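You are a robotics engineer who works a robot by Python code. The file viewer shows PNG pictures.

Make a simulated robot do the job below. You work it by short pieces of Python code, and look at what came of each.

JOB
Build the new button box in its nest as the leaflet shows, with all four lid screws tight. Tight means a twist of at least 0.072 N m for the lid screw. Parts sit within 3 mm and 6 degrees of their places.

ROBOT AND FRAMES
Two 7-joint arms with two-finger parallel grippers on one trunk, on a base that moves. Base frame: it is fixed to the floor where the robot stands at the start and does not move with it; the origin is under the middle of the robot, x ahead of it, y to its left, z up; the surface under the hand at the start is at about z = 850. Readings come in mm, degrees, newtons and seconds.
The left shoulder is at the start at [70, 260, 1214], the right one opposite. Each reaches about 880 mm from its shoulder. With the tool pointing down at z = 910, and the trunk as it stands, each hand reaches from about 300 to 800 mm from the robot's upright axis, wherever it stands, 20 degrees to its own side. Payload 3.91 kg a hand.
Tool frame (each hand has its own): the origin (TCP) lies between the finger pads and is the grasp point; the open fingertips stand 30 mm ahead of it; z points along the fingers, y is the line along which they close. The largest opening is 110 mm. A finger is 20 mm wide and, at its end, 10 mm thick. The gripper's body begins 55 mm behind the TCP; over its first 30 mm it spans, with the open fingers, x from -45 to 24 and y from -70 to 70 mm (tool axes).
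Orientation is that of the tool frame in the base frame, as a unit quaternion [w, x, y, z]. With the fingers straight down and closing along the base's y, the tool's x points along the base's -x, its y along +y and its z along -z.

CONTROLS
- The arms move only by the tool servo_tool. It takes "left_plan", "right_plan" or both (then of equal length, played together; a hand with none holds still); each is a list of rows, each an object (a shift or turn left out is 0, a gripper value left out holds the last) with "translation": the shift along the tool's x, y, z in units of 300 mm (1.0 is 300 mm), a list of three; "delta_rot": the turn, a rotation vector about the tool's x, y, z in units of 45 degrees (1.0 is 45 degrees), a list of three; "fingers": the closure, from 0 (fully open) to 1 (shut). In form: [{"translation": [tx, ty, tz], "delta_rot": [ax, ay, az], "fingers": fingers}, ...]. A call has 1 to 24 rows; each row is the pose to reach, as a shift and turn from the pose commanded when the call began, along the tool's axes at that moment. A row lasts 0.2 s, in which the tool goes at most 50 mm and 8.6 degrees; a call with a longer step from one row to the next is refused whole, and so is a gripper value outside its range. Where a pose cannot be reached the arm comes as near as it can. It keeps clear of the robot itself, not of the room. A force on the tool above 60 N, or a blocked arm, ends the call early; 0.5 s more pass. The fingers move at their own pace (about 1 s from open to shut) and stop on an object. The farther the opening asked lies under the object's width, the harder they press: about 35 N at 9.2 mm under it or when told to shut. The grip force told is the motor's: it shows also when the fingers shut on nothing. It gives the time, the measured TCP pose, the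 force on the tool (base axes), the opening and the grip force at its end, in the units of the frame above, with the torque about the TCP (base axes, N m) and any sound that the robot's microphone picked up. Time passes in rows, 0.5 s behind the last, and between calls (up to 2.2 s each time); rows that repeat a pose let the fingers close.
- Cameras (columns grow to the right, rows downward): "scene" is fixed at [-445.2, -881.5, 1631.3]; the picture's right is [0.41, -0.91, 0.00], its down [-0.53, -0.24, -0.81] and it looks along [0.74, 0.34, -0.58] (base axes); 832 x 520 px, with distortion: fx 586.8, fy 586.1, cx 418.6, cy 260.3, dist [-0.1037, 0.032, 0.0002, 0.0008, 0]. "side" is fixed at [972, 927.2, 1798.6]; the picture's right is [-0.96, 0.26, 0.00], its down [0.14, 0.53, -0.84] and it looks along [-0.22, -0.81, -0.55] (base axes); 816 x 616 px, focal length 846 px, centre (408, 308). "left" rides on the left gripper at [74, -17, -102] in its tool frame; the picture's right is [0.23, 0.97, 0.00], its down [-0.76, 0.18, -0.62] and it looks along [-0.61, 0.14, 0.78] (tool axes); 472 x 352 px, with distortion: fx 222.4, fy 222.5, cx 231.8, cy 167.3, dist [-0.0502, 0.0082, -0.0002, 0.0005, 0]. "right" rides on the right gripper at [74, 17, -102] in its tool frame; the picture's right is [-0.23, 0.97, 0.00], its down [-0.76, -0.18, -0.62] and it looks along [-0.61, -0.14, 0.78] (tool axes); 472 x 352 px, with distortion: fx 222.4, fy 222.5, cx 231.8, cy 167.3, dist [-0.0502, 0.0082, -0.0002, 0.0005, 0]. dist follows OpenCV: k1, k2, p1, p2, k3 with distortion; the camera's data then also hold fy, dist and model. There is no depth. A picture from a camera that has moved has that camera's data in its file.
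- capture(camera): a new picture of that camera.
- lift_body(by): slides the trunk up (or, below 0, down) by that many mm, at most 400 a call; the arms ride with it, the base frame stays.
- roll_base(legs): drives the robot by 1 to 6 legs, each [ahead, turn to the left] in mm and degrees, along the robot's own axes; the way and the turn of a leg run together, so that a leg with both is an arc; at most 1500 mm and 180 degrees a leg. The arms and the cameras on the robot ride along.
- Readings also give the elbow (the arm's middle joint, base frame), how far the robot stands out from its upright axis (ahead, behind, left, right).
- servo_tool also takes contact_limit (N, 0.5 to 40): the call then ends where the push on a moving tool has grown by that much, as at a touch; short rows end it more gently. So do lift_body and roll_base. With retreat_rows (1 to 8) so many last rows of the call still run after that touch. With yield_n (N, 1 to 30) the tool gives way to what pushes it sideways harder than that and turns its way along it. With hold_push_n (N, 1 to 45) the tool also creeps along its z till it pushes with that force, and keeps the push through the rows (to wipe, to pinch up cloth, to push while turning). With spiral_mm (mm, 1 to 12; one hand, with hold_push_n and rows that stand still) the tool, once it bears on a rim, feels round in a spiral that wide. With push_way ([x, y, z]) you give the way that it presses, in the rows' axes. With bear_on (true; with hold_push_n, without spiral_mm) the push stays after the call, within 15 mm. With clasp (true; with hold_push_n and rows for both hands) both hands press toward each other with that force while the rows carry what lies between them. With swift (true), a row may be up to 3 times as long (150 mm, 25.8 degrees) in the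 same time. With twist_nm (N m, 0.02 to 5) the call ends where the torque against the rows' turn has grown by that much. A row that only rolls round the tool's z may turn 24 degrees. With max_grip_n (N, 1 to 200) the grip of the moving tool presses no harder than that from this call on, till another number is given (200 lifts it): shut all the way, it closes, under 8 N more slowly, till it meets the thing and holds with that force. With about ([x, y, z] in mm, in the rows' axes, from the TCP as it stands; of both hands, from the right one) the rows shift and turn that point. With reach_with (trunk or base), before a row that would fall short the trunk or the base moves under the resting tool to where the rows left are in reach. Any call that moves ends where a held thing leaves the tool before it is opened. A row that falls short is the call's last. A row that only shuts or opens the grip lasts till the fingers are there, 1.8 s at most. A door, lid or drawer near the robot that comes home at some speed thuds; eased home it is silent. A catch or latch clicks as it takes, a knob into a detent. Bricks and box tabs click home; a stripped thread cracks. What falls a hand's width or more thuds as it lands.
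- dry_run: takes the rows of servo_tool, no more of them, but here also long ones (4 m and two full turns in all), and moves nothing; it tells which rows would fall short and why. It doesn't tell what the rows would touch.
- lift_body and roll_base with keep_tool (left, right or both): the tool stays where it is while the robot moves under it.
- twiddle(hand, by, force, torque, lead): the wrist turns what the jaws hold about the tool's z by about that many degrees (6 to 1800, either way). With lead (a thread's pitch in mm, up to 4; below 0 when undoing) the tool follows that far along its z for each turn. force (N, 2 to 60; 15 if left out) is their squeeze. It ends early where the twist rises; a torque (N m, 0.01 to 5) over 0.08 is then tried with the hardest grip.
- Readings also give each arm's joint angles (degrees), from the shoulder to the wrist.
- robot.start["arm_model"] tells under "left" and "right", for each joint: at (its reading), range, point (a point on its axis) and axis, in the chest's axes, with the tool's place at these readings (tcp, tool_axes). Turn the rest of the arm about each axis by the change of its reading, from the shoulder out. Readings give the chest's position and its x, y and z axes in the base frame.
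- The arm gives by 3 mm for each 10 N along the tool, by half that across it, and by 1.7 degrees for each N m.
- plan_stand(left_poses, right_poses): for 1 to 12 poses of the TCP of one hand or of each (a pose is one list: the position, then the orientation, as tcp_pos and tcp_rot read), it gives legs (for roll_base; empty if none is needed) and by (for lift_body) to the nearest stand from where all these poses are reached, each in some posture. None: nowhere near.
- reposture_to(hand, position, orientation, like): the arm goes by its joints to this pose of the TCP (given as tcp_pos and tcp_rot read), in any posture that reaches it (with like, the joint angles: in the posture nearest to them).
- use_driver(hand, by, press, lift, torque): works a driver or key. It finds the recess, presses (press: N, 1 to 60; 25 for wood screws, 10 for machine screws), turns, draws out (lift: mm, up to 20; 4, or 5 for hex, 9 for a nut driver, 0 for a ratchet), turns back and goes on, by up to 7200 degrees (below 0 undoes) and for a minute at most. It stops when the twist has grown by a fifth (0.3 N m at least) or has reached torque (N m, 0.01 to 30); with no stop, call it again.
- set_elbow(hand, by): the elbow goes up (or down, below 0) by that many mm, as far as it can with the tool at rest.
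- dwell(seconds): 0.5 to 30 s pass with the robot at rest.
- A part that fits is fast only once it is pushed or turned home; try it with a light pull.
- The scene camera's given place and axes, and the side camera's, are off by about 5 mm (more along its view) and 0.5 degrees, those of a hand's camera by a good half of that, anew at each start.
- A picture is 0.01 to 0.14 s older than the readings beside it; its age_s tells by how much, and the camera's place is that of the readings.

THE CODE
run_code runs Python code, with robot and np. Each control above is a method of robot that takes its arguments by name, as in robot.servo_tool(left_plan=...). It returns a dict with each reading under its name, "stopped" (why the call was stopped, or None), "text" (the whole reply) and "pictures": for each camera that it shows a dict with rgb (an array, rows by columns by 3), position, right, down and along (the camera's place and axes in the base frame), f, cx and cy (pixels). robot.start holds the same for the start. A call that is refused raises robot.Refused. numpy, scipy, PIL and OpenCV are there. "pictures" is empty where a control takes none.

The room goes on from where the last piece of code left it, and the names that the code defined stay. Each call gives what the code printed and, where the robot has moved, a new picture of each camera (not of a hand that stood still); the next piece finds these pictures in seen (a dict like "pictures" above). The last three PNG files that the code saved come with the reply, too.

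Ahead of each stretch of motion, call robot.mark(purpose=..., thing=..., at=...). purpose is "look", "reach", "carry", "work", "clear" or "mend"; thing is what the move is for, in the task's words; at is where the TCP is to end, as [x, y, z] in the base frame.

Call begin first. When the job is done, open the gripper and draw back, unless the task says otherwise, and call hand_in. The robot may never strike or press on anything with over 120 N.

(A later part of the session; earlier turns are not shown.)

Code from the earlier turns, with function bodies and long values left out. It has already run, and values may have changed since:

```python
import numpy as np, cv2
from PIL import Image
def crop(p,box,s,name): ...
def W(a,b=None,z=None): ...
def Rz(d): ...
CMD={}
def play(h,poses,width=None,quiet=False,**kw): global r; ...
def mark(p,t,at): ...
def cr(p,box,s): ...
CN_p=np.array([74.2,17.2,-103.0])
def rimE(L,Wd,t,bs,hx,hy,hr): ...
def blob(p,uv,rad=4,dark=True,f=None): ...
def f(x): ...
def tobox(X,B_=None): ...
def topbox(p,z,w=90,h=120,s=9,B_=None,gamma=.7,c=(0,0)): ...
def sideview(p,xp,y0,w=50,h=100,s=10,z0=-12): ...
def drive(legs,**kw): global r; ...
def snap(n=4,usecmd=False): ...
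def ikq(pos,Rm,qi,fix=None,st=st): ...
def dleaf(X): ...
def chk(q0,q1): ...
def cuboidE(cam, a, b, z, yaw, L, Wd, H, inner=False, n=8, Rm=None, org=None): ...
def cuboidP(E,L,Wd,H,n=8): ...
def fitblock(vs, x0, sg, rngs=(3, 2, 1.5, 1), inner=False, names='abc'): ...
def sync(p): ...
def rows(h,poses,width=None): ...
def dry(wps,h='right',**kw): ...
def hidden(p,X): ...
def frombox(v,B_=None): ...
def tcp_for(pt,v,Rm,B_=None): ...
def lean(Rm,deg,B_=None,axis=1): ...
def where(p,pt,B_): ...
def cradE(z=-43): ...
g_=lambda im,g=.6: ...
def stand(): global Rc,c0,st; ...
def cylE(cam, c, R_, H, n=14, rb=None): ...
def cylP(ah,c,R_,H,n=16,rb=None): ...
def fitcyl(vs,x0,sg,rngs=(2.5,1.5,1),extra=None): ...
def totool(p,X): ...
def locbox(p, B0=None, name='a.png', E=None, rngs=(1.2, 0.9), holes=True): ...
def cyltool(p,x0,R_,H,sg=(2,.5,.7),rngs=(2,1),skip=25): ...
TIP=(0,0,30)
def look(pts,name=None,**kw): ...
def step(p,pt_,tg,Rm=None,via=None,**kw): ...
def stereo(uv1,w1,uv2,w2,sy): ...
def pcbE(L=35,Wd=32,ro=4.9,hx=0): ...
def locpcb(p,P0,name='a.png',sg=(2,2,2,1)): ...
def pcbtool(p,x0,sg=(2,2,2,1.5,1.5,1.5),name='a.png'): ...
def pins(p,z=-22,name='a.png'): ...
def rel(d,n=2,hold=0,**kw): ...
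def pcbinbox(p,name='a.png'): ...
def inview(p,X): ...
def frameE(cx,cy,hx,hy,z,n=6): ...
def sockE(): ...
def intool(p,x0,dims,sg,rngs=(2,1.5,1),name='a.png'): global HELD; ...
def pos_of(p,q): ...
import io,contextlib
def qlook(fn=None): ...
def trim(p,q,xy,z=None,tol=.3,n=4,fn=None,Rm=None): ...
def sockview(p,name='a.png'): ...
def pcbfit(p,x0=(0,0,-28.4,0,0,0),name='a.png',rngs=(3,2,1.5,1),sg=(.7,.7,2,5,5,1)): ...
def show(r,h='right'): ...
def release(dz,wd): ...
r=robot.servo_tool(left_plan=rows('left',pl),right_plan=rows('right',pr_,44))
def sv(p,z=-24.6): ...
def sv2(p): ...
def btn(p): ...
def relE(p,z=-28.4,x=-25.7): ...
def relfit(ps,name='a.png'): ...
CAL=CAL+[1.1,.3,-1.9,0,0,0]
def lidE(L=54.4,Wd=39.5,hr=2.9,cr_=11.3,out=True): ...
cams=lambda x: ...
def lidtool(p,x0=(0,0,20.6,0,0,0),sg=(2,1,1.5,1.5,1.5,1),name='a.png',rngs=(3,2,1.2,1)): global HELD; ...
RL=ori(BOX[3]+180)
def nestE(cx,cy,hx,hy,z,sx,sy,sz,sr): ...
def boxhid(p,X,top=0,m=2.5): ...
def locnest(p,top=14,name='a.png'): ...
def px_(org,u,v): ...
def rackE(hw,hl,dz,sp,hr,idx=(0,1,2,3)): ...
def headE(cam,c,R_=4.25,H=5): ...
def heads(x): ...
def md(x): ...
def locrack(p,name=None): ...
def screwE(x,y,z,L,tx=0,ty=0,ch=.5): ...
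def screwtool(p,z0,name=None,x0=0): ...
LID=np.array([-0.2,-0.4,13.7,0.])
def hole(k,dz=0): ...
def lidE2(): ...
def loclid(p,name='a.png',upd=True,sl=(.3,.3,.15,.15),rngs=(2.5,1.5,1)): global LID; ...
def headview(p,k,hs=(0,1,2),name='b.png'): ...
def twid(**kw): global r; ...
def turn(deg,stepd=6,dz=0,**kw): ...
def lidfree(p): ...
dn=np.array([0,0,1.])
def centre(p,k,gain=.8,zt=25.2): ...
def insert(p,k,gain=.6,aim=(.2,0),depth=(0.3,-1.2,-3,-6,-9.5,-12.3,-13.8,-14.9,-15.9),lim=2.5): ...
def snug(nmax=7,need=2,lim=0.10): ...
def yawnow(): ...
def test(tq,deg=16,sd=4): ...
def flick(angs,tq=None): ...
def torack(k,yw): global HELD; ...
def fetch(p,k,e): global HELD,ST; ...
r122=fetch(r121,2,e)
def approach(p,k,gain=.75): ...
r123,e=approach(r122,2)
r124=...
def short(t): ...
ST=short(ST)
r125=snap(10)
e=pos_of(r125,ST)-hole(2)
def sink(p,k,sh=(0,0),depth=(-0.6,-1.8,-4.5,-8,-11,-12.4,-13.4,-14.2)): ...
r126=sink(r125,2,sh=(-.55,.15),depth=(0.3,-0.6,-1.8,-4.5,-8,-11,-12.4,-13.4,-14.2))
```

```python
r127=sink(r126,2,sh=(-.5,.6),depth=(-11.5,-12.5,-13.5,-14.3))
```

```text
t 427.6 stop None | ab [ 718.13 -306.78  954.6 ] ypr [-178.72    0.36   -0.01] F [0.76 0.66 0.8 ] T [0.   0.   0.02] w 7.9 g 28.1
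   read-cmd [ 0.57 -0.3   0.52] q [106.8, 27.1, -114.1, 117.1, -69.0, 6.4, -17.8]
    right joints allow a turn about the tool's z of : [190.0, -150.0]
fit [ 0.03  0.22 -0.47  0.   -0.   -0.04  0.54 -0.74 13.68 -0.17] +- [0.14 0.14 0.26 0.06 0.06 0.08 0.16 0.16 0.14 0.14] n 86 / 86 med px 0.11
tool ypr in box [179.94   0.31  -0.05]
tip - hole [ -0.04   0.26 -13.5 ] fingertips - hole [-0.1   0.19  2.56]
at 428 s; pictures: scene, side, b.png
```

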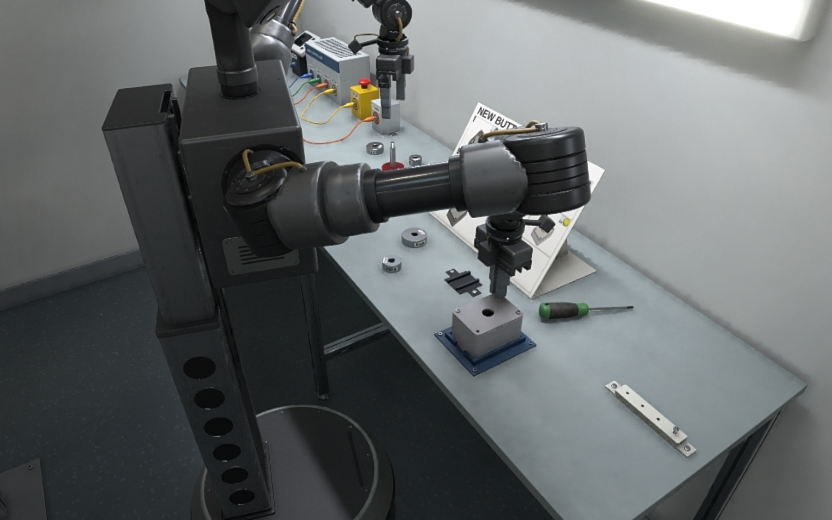

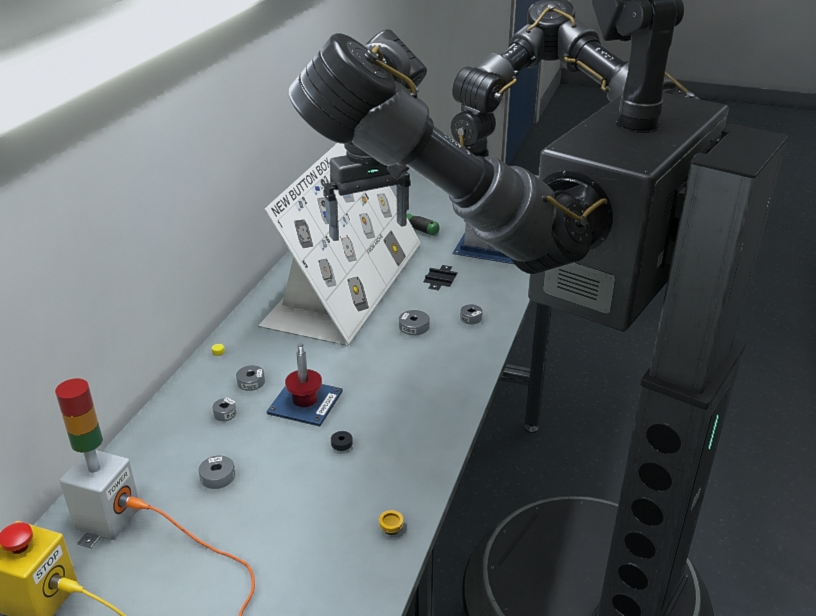

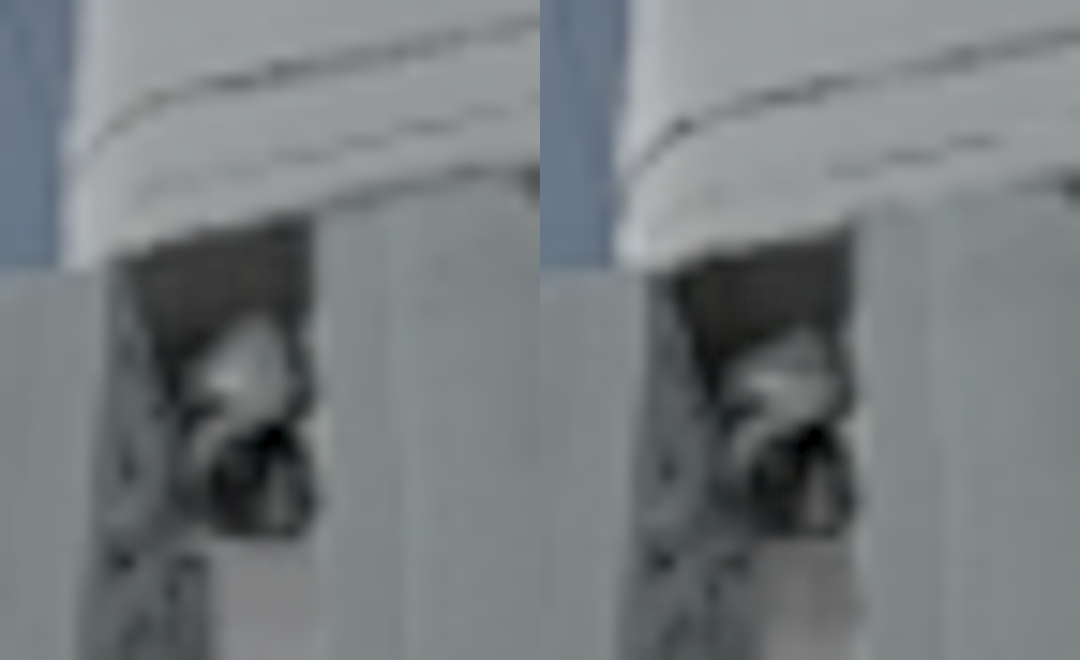

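```python
FILLED=[0,1,2]; HELD=((-3,-3,24),(3,3,30)); K=2
mark('work','lid screw 3',tcp_for(TIP,hole(2,0.6),RL))
def qlid(n=8):
    p=snap(n)
    with contextlib.redirect_stdout(io.StringIO()): LID[2]=13.72; loclid(p,name=None,sl=(.5,.5,.1,.3))
    return p
def fwd(deg,shift=None,close=False,dz=.4,tq=.1,sd=23.3):
    p0,Rm=CMD['right']; ps=[];wd=[]; y0=yawnow(); t0=r['t']
    if shift is not None and np.linalg.norm(shift)>0: p0=p0+W(shift)
    if close: ps+=[(p0,Rm)]*(2 if shift is not None and np.linalg.norm(shift)>0 else 1)
    n=int(np.ceil(deg/sd)); ps+=[(p0-dn*dz*(i+1)/n,Rm@Rz(deg*(i+1)/n)) for i in range(n)]
    play('right',ps,0,quiet=True,max_grip_n=200,**({'twist_nm':tq} if tq else {})); d=(y0-yawnow()+20)%360-20
    print('fwd',(r['stopped'] or 'no stop')[:60],'| turned %.0f in %.1f s'%(d,r['t']-t0),r['right_torque'],r['right_contact_force'],'w',r['right_gripper_width'],r.get('heard'),'q7',r['right_joint angles'][6]); return d
def back(k,deg,dz=.3):
    p0,Rm=CMD['right']; n=int(np.ceil(deg/23.3))
    play('right',[(p0,Rm)]+[(p0+dn*dz*(i+1)/n,Rm@Rz(-deg*(i+1)/n)) for i in range(n)],16,quiet=True)
    p=qlid(); e=pos_of(p,TIP)-hole(k); print('back',r['stopped'],'fingertips - hole',e,'F',r['right_contact_force'],'w',r['right_gripper_width'],'q',r['right_joint angles']); return p,e
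def corr(e,zt,aim=(0.2,0.2)):
    s=np.zeros(3); d=np.array(aim)-e[:2]
    if np.linalg.norm(d)>1.3: s[:2]=d*.55
    if abs(e[2]-zt)>.55: s[2]=(zt-e[2])*.7
    return s
TOT=fwd(140,dz=.6); HV=[]
for i in range(2):
    p,e=back(2,232); HV.append(headview(p,2,(0,),None))
    if np.abs(e).max()>3.2 or r['stopped']: break
    TOT+=fwd(232,corr(e,[1.9,1.6][i]),True)
    if r['stopped']: break
print(TOT); Image.fromarray(np.hstack(HV)).save('b.png')
```

```text
fwd no stop | turned 140 in 1.9 s [0.01, 0.04, -0.02] [0.3, 0.7, -0.9] w 7.9 None q7 122.6
back None fingertips - hole [-0.08 -0.4   1.64] F [-0.4, 0.2, 0.4] w 16.0 q [114.6, 23.0, -127.4, 118.2, -56.1, 8.1, -108.0]
fwd no stop | turned 232 in 2.9 s [0.1, -0.01, -0.06] [1.5, 2.8, -0.2] w 7.6 None q7 122.1
back None fingertips - hole [-0.01 -0.07  1.95] F [-1.2, -0.4, 0.8] w 15.7 q [114.7, 23.1, -127.0, 118.4, -56.3, 8.1, -107.9]
fwd no stop | turned 233 in 2.9 s [-0.04, 0.01, -0.02] [-0.3, 0.3, 0.2] w 7.9 None q7 122.7
605.4081736511063
at 441 s; pictures: scene, right, side, b.png
```

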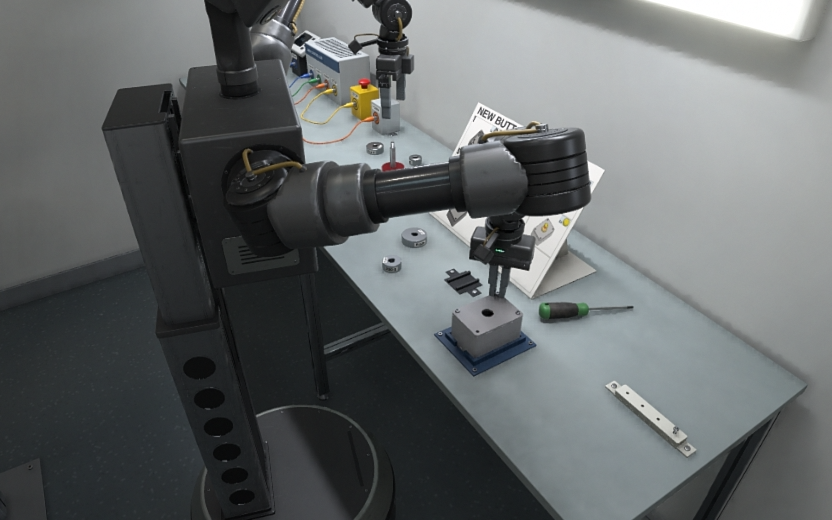

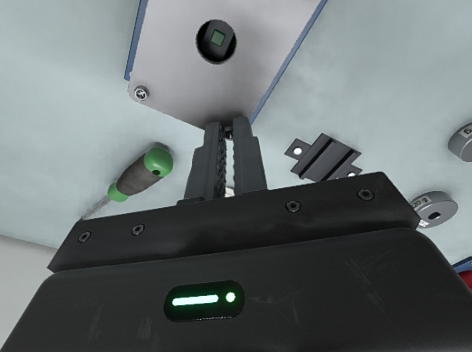

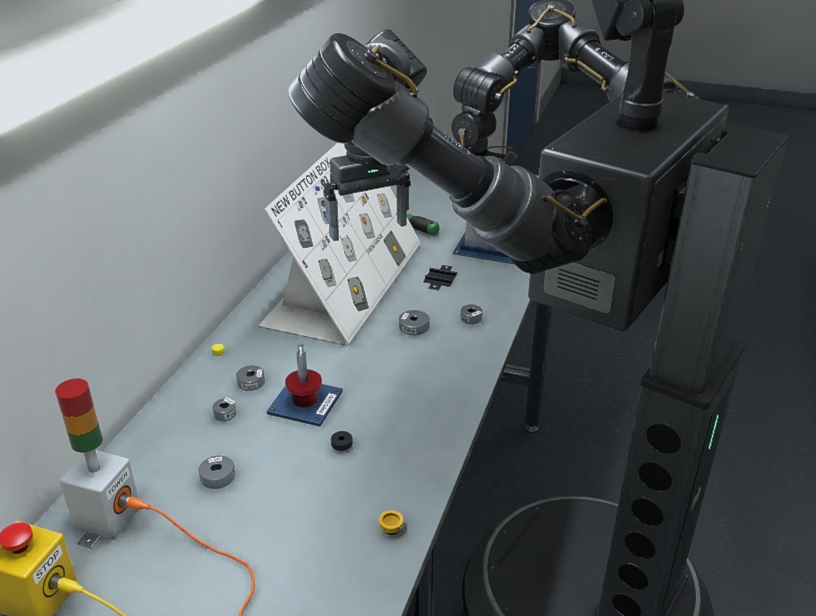

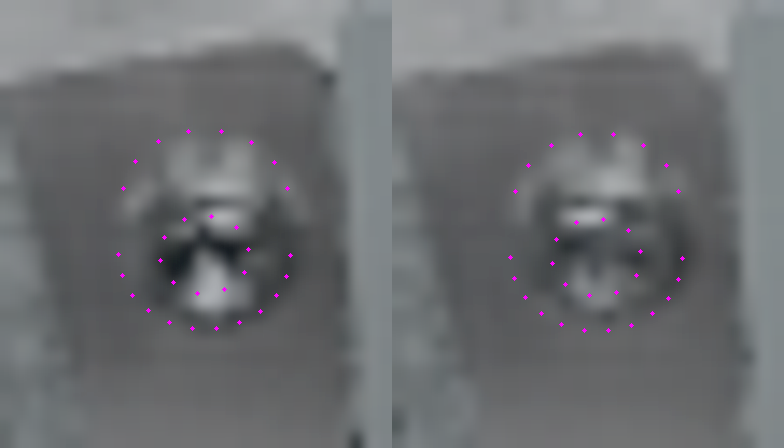

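```python
for i,zt in enumerate([1.5,1.3,1.1,0.9]):
    p,e=back(2,232,dz=.2); HV.append(headview(p,2,(0,),None))
    if np.abs(e).max()>3.2 or r['stopped']: break
    TOT+=fwd(232,corr(e,zt),True,tq=.105,dz=.4 if i<3 else .25)
    if r['stopped']: break
print(TOT); Image.fromarray(np.hstack(HV[-4:])).save('b.png')
r128=qlid(); print('fingertips - hole',pos_of(r128,TIP)-hole(2),LID)
```

```text
back None fingertips - hole [ 0.4  -1.16  2.08] F [0.1, 0.3, -0.1] w 15.7 q [114.1, 23.3, -126.4, 118.1, -57.1, 8.0, -108.2]
fwd no stop | turned 233 in 3.3 s [-0.04, -0.04, 0.0] [1.0, 1.0, 1.5] w 7.5 None q7 122.7
back None fingertips - hole [0.4  0.73 0.93] F [0.7, 0.2, 0.1] w 15.5 q [114.0, 23.0, -126.3, 118.2, -57.1, 7.7, -107.5]
fwd no stop | turned 232 in 3.1 s [0.05, 0.03, -0.02] [0.2, -0.4, 0.5] w 7.7 None q7 122.7
back None fingertips - hole [0.43 0.02 1.13] F [0.1, -0.2, -0.5] w 15.6 q [113.9, 23.4, -126.4, 118.1, -56.9, 7.8, -107.8]
fwd no stop | turned 232 in 3.1 s [0.0, 0.03, -0.01] [0.2, -0.7, 0.7] w 7.8 None q7 122.8
back None fingertips - hole [ 0.37 -0.88  2.15] F [-0.8, 0.2, 0.9] w 16.0 q [114.6, 23.1, -126.9, 118.3, -56.6, 8.0, -107.6]
fwd stopped in row 12 (right hand): the torque grew by the amoun | turned 204 in 3.1 s [0.03, 0.02, -0.02] [1.0, 1.9, 0.6] w 7.4 None q7 95.0
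1506.4636585851736
fingertips - hole [1.51 2.34 1.15] [-0.16 -0.75 13.73 -0.08]
at 467 s; pictures: scene, right, side, b.png
```

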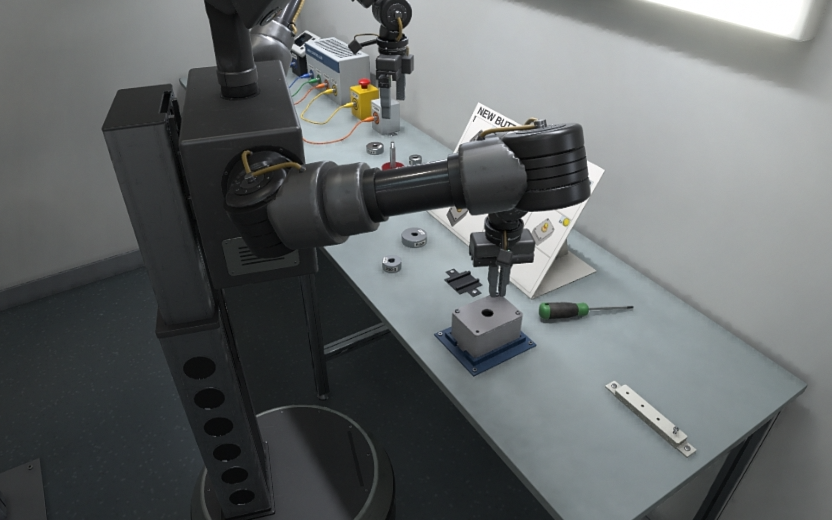

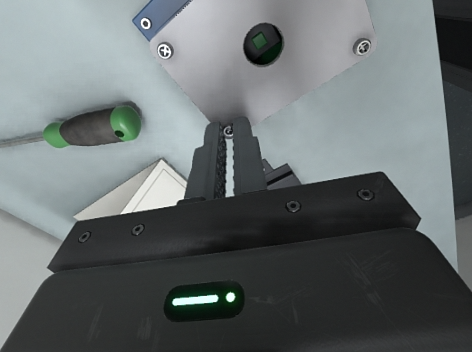

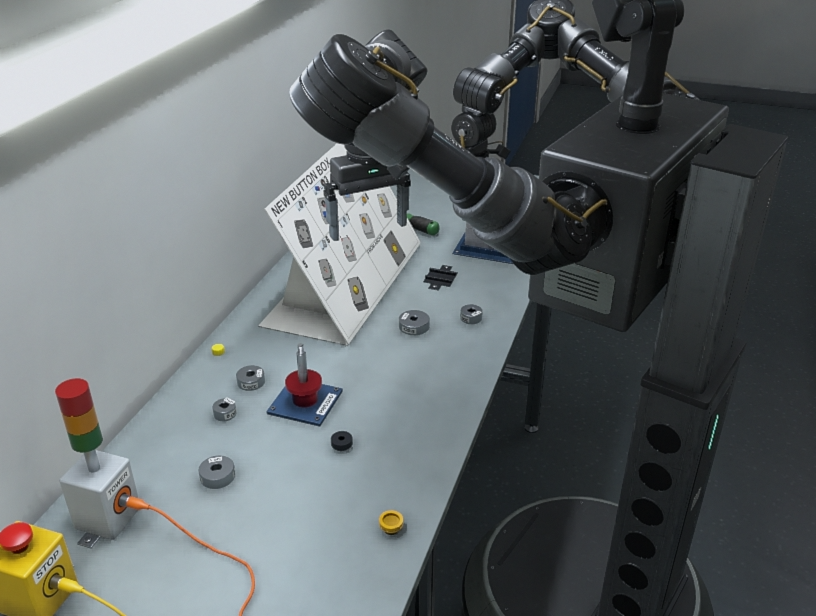

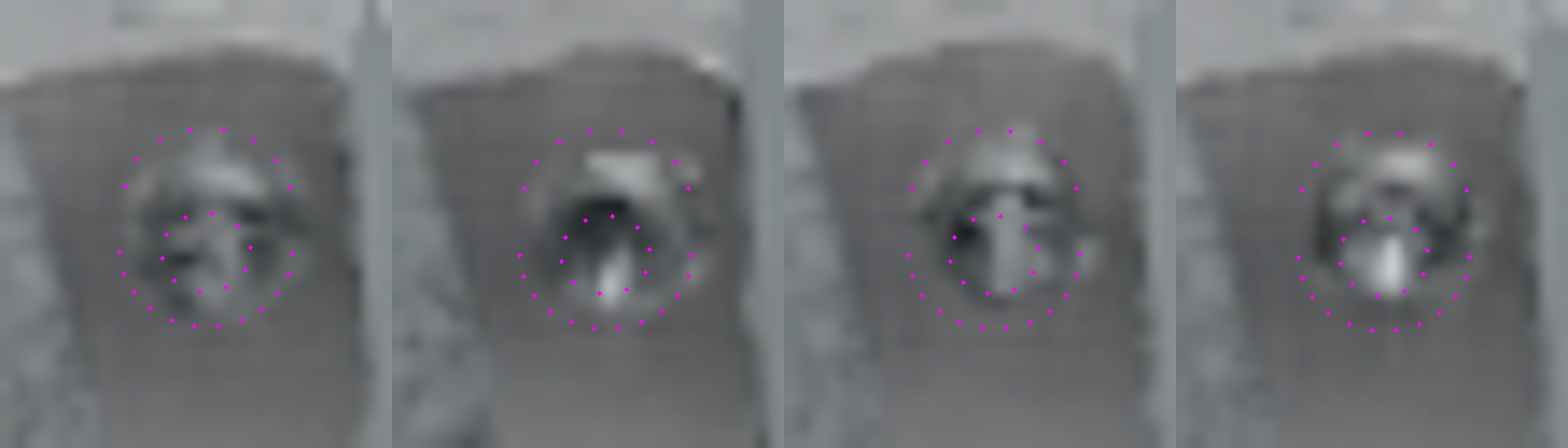

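```python
crop(r128,(140,20,390,150),4,'b.png')
flick([20,42,58,62])
r129=qlid(); print('fingertips - hole',pos_of(r129,TIP)-hole(2),LID)
sync(r129)
r130=torack(3,115)
```

```text
ask None -> no stop | turned 61.4 in 1.2 s [0.04, -0.01, 0.12] [-1.2, -0.5, -0.2] 7.4 None q7 156.1
fingertips - hole [ 1.21 -0.46  0.7 ] [ 0.13  0.07 13.74 -0.1 ]
every row is in reach
t 472.4 stop None | ab [ 799.31 -684.41  904.7 ] ypr [115.02   0.01  -0.16] F [ 0.88  0.13 -0.5 ] T [0.   0.01 0.01] w 20.4 g 0.1
   read-cmd [-1.31  1.52  0.1 ] q [94.6, 31.0, -140.4, 33.6, -61.8, 41.1, -27.9]
    right joints allow a turn about the tool's z of : [210.0, -150.0]
fit [-1.21 -1.57 -0.09 -0.    0.    0.02] +- [0.21 0.31 0.66 0.06 0.06 0.14] n 12 / 13 med px 0.10
a.png origin [196  86] scale 9
head top in tool [ 0.3  -1.85 29.36]
at 472 s; pictures: scene, right, side, b.png, a.png
```

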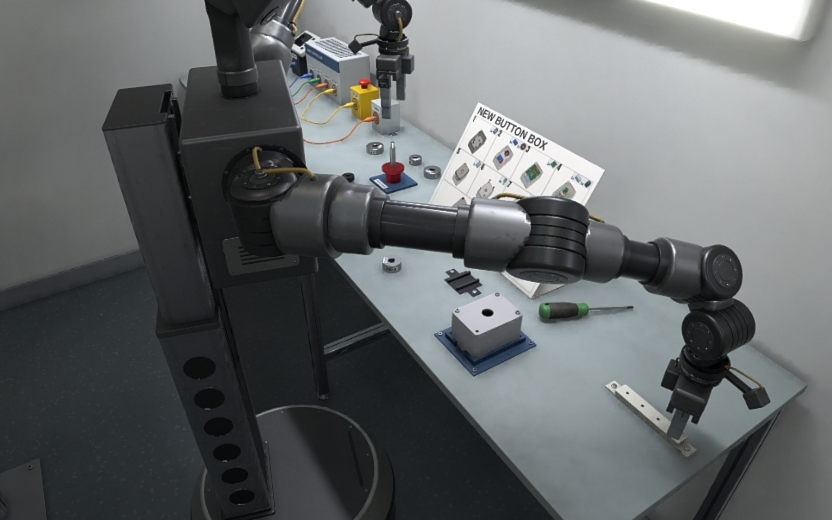

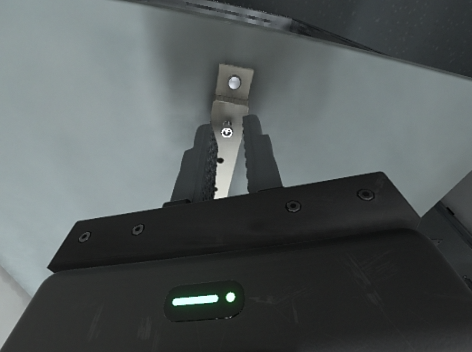

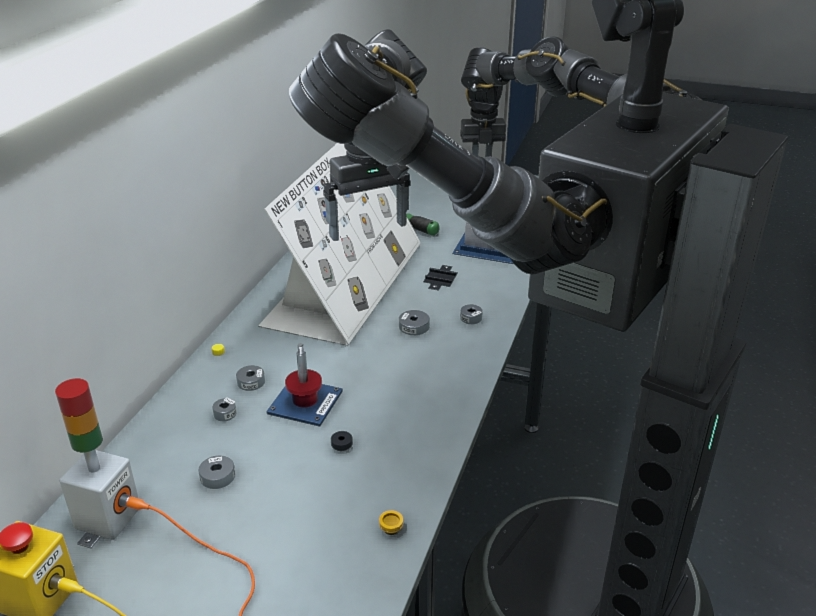

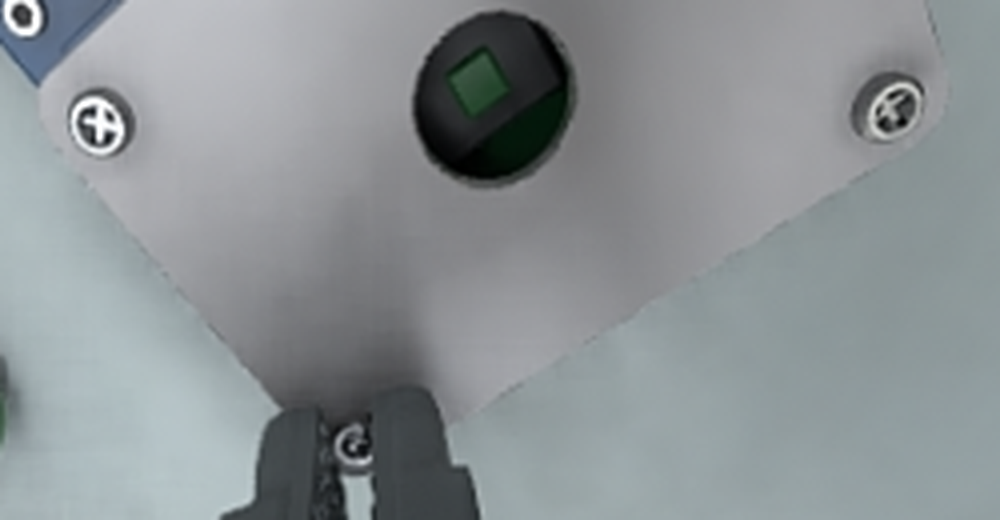

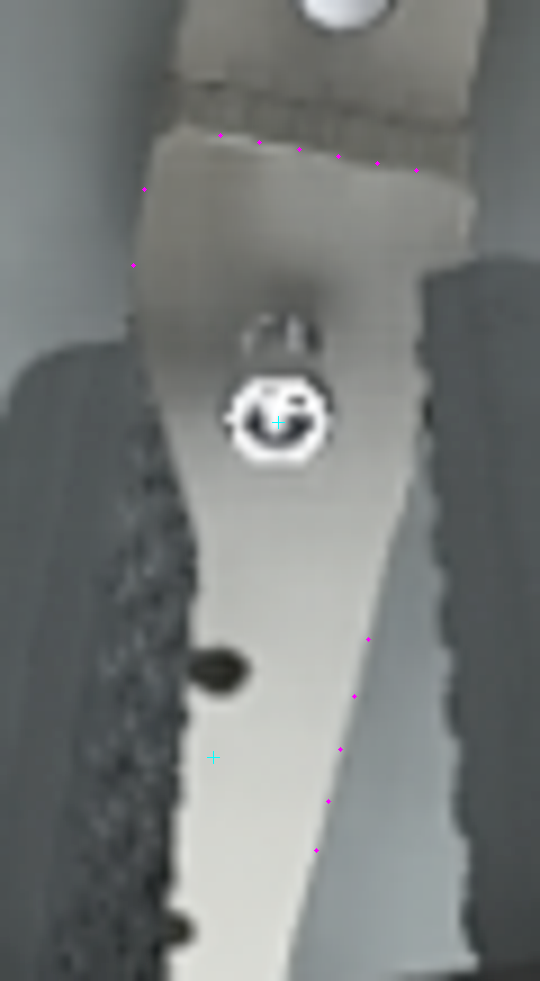

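```python
r131,e=centre(r130,3,gain=.6,zt=24.6)
if abs(e[0])<1.2 and abs(e[1])<1.9 and 23.2<e[2]<25.8:
    r132=fetch(r131,3,e); ST=short(ST); print(ST,'tip - hole',pos_of(r132,ST)-hole(3))
```

```text
fit [-0.79 -1.42 -0.09 -0.    0.   -0.01] +- [0.18 0.3  0.65 0.06 0.06 0.14] n 13 / 13 med px 0.10
a.png origin [197  88] scale 9
head top in tool [ 0.57 -0.68 24.94]
t 474.6 stop None | ab [ 799.97 -683.95  899.8 ] ypr [114.86   0.01  -0.16] F [-0.01 -0.86 -0.3 ] T [-0.01 -0.01 -0.03] w 8.1 g 27.5
   read-cmd [ 1.31  1.74 -0.73] q [93.8, 30.5, -140.7, 32.7, -61.2, 41.6, -27.6]
    left_mean force : [0.1, 0.01, 0.05]
    right_mean force : [0.03, 0.11, 0.1]
    right joints allow a turn about the tool's z of : [210.0, -150.0]
fit [-0.98 -1.38 -0.06 -0.    0.   -0.01] +- [0.21 0.31 0.66 0.06 0.06 0.15] n 9 / 9 med px 0.14
head top in tool [ 0.42 -0.46 24.84]
every row is in reach
t 478.4 stop None | ab [ 628.94 -368.74  975.3 ] ypr [-178.61    0.03   -0.11] F [ 0.16 -1.11 -0.6 ] T [-0.03  0.01  0.02] w 8.1 g 27.5
   read-cmd [ 3.78  0.77 -0.6 ] q [114.1, 42.2, -117.8, 135.7, -69.7, 4.7, -16.0]
    right joints allow a turn about the tool's z of : [180.0, -150.0]
fit [ 0.57 -0.22 25.62 -2.08  0.34] +- [0.29 0.17 0.48 0.55 0.58] n 26 / 31 med px 0.20
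screw tip in tool [-0.19 -0.1  46.62]
fit [ 0.54  0.68 -0.56 -0.01  0.    0.05 -0.06 -0.34 13.76 -0.32] +- [0.29 0.18 0.33 0.06 0.06 0.12 0.28 0.19 0.15 0.2 ] n 72 / 130 med px 0.11
a.png origin [75  0] scale 4
tool ypr in box [-179.81   -0.     -0.08]
tip - hole [2.17 1.2  6.62]
[ 0.49  0.07 45.22] tip - hole [2.86 1.03 8.02]
at 478 s; pictures: scene, right, side, b.png, a.png
```

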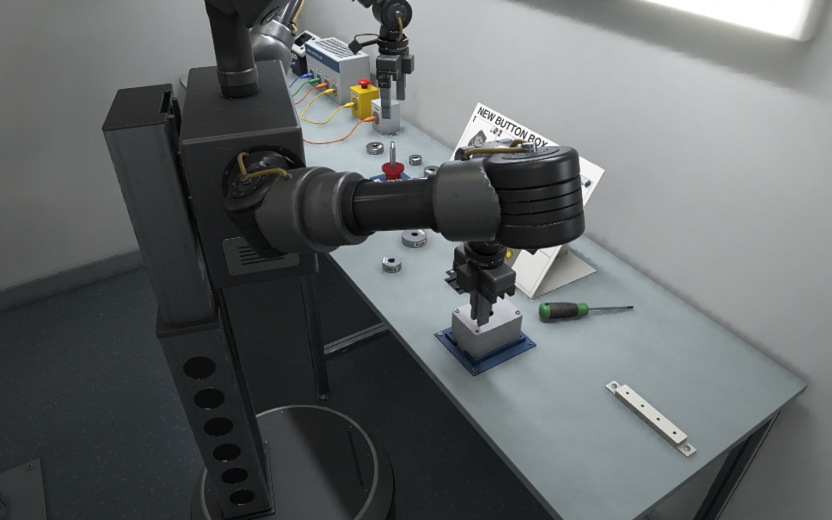

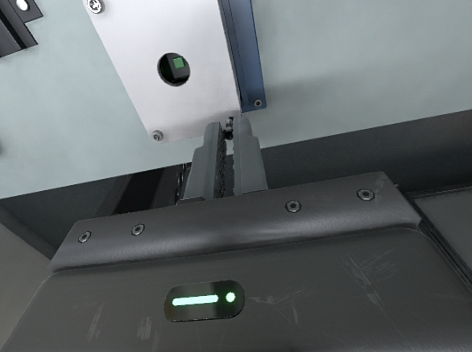

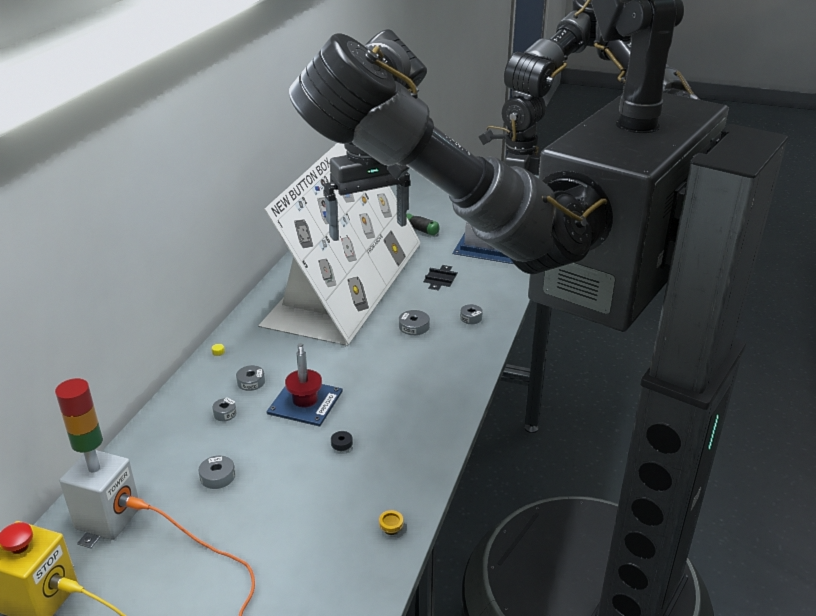

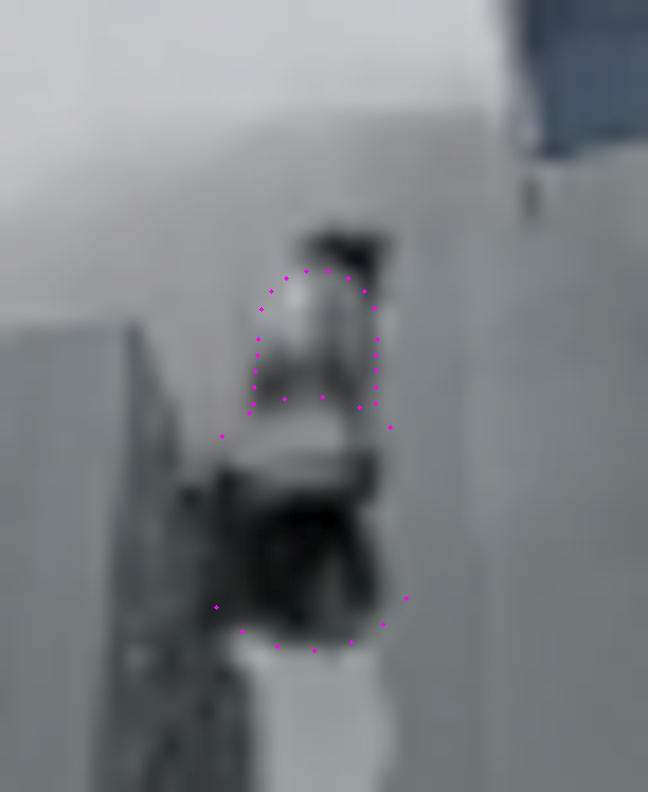

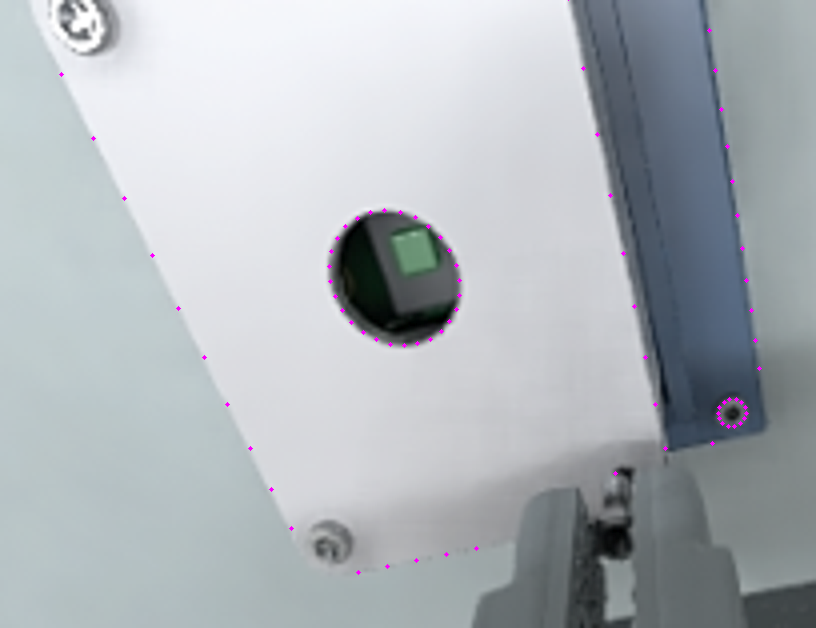

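```python
ST[1]=-.1; e=pos_of(r132,ST)-hole(3)
step(r132,ST,hole(3,1.5)+np.r_[e[:2]*.3,0],via=[hole(3,4)+np.r_[e[:2]*.3,0]],n=4,quiet=True,contact_limit=2.5)
r133=snap(10); loclid(r133,name=None); e=pos_of(r133,ST)-hole(3); print(r['stopped'],'tip - hole',e)
if np.hypot(*e[:2])<1.4:
    r134=sink(r133,3,sh=-e[:2]*(.55 if np.hypot(*e[:2])>.5 else 0),depth=(e[2]*.6,-0.3,-1.6,-4.5,-8,-11,-12.4,-13.4,-14.1))
```

```text
fit [ 0.74  0.33 -0.79 -0.01 -0.01  0.09 -0.02 -0.4  13.78 -0.38] +- [0.23 0.16 0.29 0.06 0.06 0.11 0.21 0.16 0.15 0.13] n 75 / 130 med px 0.11
tool ypr in box [-179.88    0.08   -0.19]
None tip - hole [-0.77 -0.67  0.87]
t 481.7 stop None | ab [ 624.16 -370.62  954.  ] ypr [-178.72    0.18   -0.19] F [0.22 1.25 0.5 ] T [-0.03  0.   -0.02] w 8.1 g 27.8
   read-cmd [-1.37 -0.32  0.48] q [110.8, 42.4, -118.6, 135.7, -69.2, 0.9, -16.4]
    right joints allow a turn about the tool's z of : [180.0, -150.0]
fit [ 0.29  1.   -0.35 -0.    0.   -0.15 -0.19 -0.28 13.81 -0.27] +- [0.22 0.15 0.26 0.06 0.06 0.11 0.21 0.16 0.15 0.13] n 76 / 127 med px 0.15
tool ypr in box [179.92   0.09  -0.22]
tip - hole [ -1.59   0.6  -13.7 ] fingertips - hole [-2.06  0.45  1.52]
at 482 s; pictures: scene, right, side, b.png
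```

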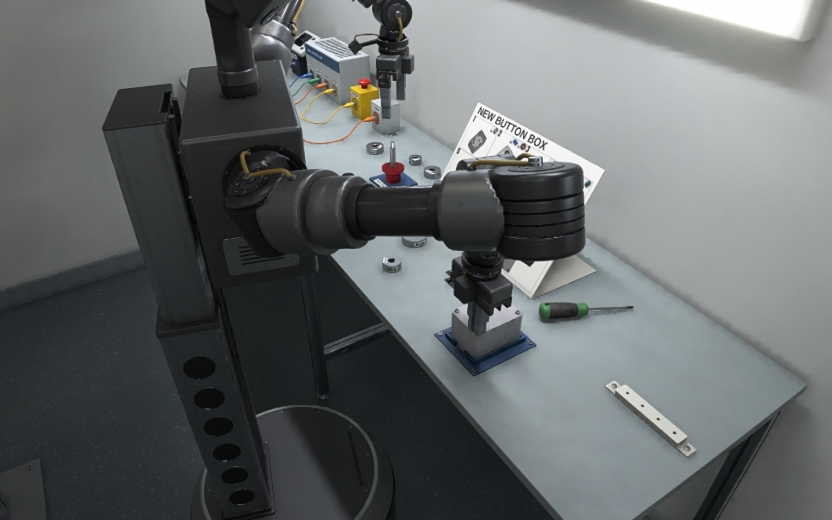

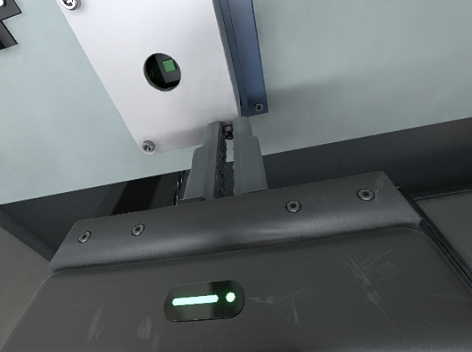

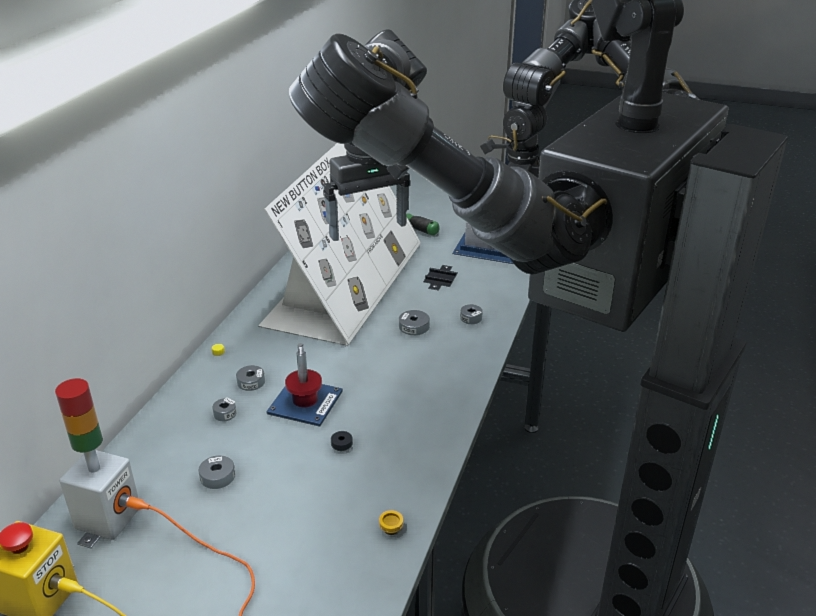

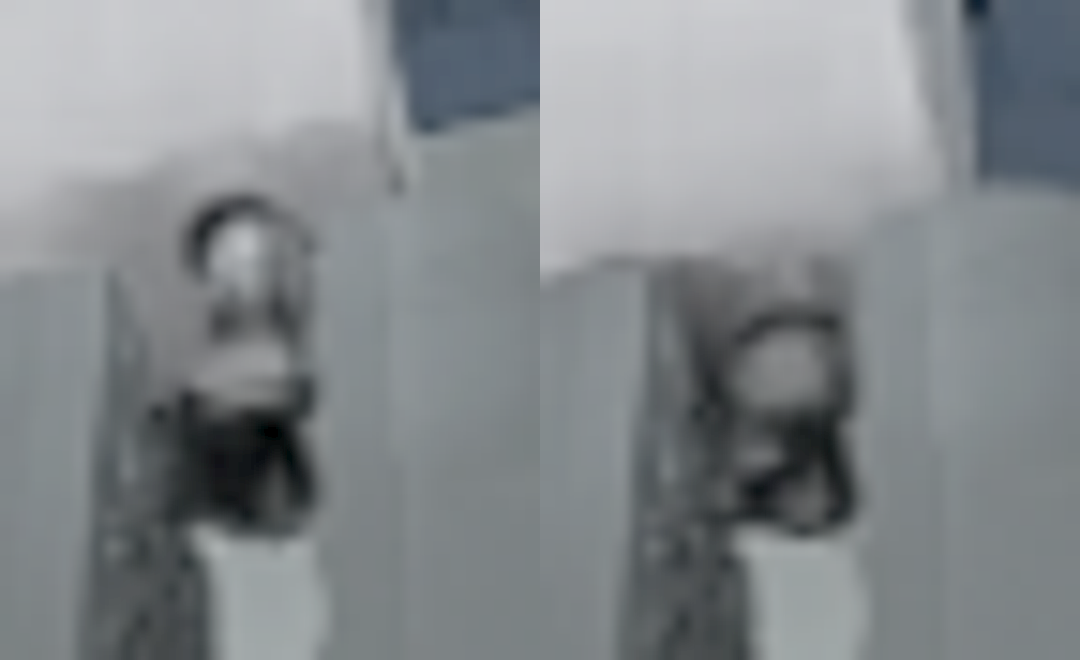

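```python
FILLED=[0,1,2,3]; HELD=((-3,-3,24),(3,3,30)); K=3
mark('work','lid screw 4',tcp_for(TIP,hole(3,0.6),RL))
TOT=fwd(138,np.array([1.2,-.1,0]),True,dz=.4); HV=[]
for i,zt in enumerate([1.7,1.6,1.5]):
    p,e=back(3,232); HV.append(headview(p,3,(0,),None))
    if np.abs(e).max()>3.2 or r['stopped']: break
    TOT+=fwd(232,corr(e,zt),True,tq=.105)
    if r['stopped']: break
print(TOT); Image.fromarray(np.hstack(HV)).save('b.png')
```

```text
fwd no stop | turned 138 in 2.2 s [-0.01, -0.01, 0.04] [0.0, 0.4, -1.9] w 7.7 None q7 121.2
back None fingertips - hole [ 0.23 -0.2   1.08] F [0.0, 0.2, -0.1] w 16.0 q [110.4, 42.0, -118.3, 135.2, -69.6, 0.9, -110.6]
fwd no stop | turned 232 in 3.0 s [-0.01, 0.0, -0.01] [-0.4, 0.0, 0.5] w 7.9 None q7 121.5
back None fingertips - hole [ 1.3  -0.6   1.36] F [1.1, -0.2, -0.2] w 15.9 q [110.9, 41.7, -118.7, 135.1, -69.3, 1.0, -110.7]
fwd no stop | turned 233 in 3.2 s [-0.06, -0.03, -0.01] [0.0, 0.0, 0.4] w 7.5 None q7 121.7
back None fingertips - hole [-1.02 -0.6   1.18] F [0.2, 0.4, 0.0] w 15.5 q [110.4, 42.2, -117.9, 135.3, -69.9, 1.3, -110.5]
fwd no stop | turned 232 in 3.5 s [0.01, -0.01, -0.03] [0.8, 0.8, 0.7] w 7.7 None q7 121.3
834.947892192967
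at 503 s; pictures: scene, right, side, b.png
```

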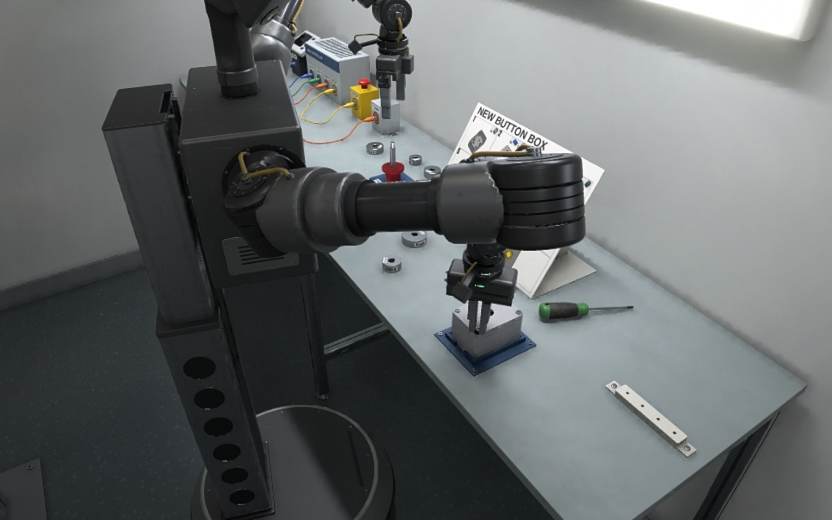

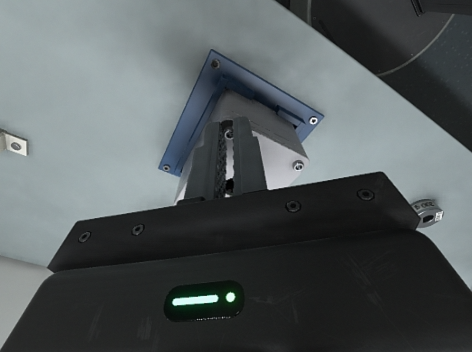

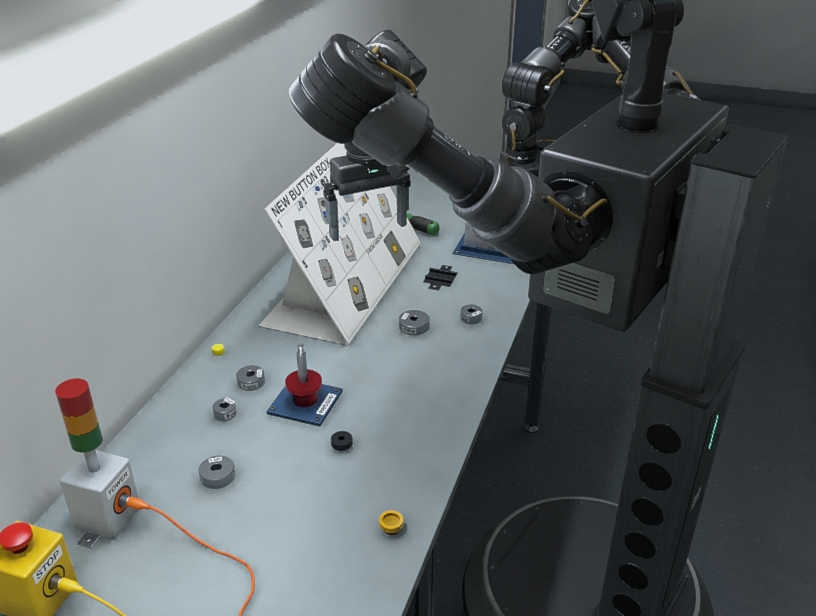

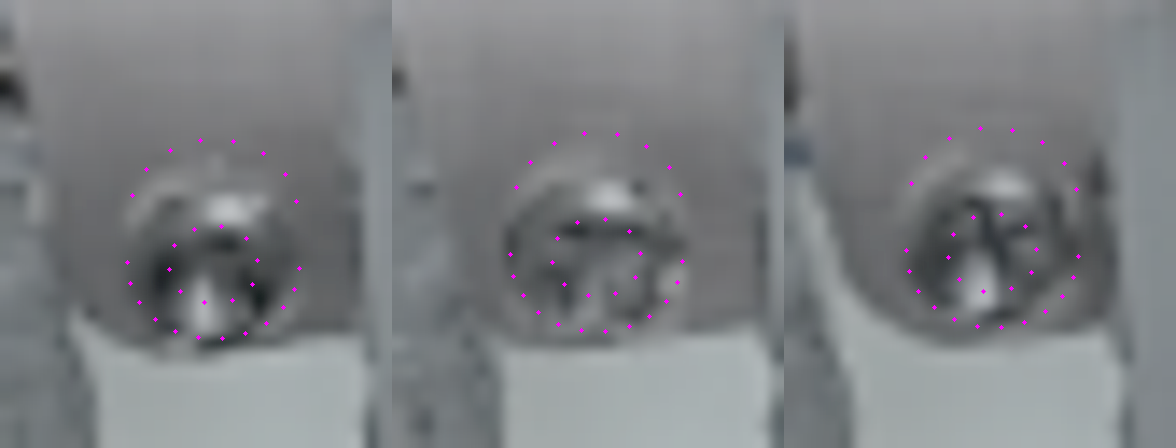

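```python
def corr(e,zt,aim=(0.1,-0.2)):
    s=np.zeros(3); d=np.array(aim)-e[:2]
    if np.linalg.norm(d)>1.6: s[:2]=d*.45
    if abs(e[2]-zt)>.55: s[2]=(zt-e[2])*.7
    return s
for i,zt in enumerate([1.2,1.0,0.8]):
    p,e=back(3,232,dz=.25); HV.append(headview(p,3,(0,),None))
    if np.abs(e).max()>3.2 or r['stopped']: break
    TOT+=fwd(232,corr(e,zt),True,tq=.105,dz=.4 if i<2 else .25)
    if r['stopped']: break
print(TOT); Image.fromarray(np.hstack(HV[-3:])).save('b.png')
r135=qlid(); print('fingertips - hole',pos_of(r135,TIP)-hole(3),LID)
```

```text
back None fingertips - hole [-0.46  0.01  1.2 ] F [0.1, 0.1, 0.2] w 15.8 q [110.6, 41.9, -118.5, 135.3, -69.3, 0.7, -110.5]
fwd no stop | turned 232 in 3.3 s [0.03, 0.02, 0.04] [0.4, -0.5, 0.2] w 7.3 None q7 121.7
back None fingertips - hole [-0.35 -0.79  0.77] F [0.0, -0.7, 0.2] w 15.9 q [110.1, 42.1, -117.9, 135.1, -69.8, 1.1, -110.6]
fwd no stop | turned 232 in 3.2 s [0.03, 0.04, 0.0] [-0.8, -0.4, 0.6] w 7.5 None q7 121.6
back None fingertips - hole [-0.86 -0.4   0.7 ] F [0.1, 0.2, 0.3] w 16.4 q [110.6, 42.1, -118.6, 135.4, -69.2, 0.6, -110.4]
fwd no stop | turned 232 in 3.2 s [-0.04, 0.08, -0.02] [-1.4, 0.2, -0.2] w 7.5 None q7 121.8
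1531.6577753338843
fingertips - hole [-0.29  1.08  1.53] [ 1.71 -0.04 13.73 -0.4 ]
at 521 s; pictures: scene, side, b.png
```

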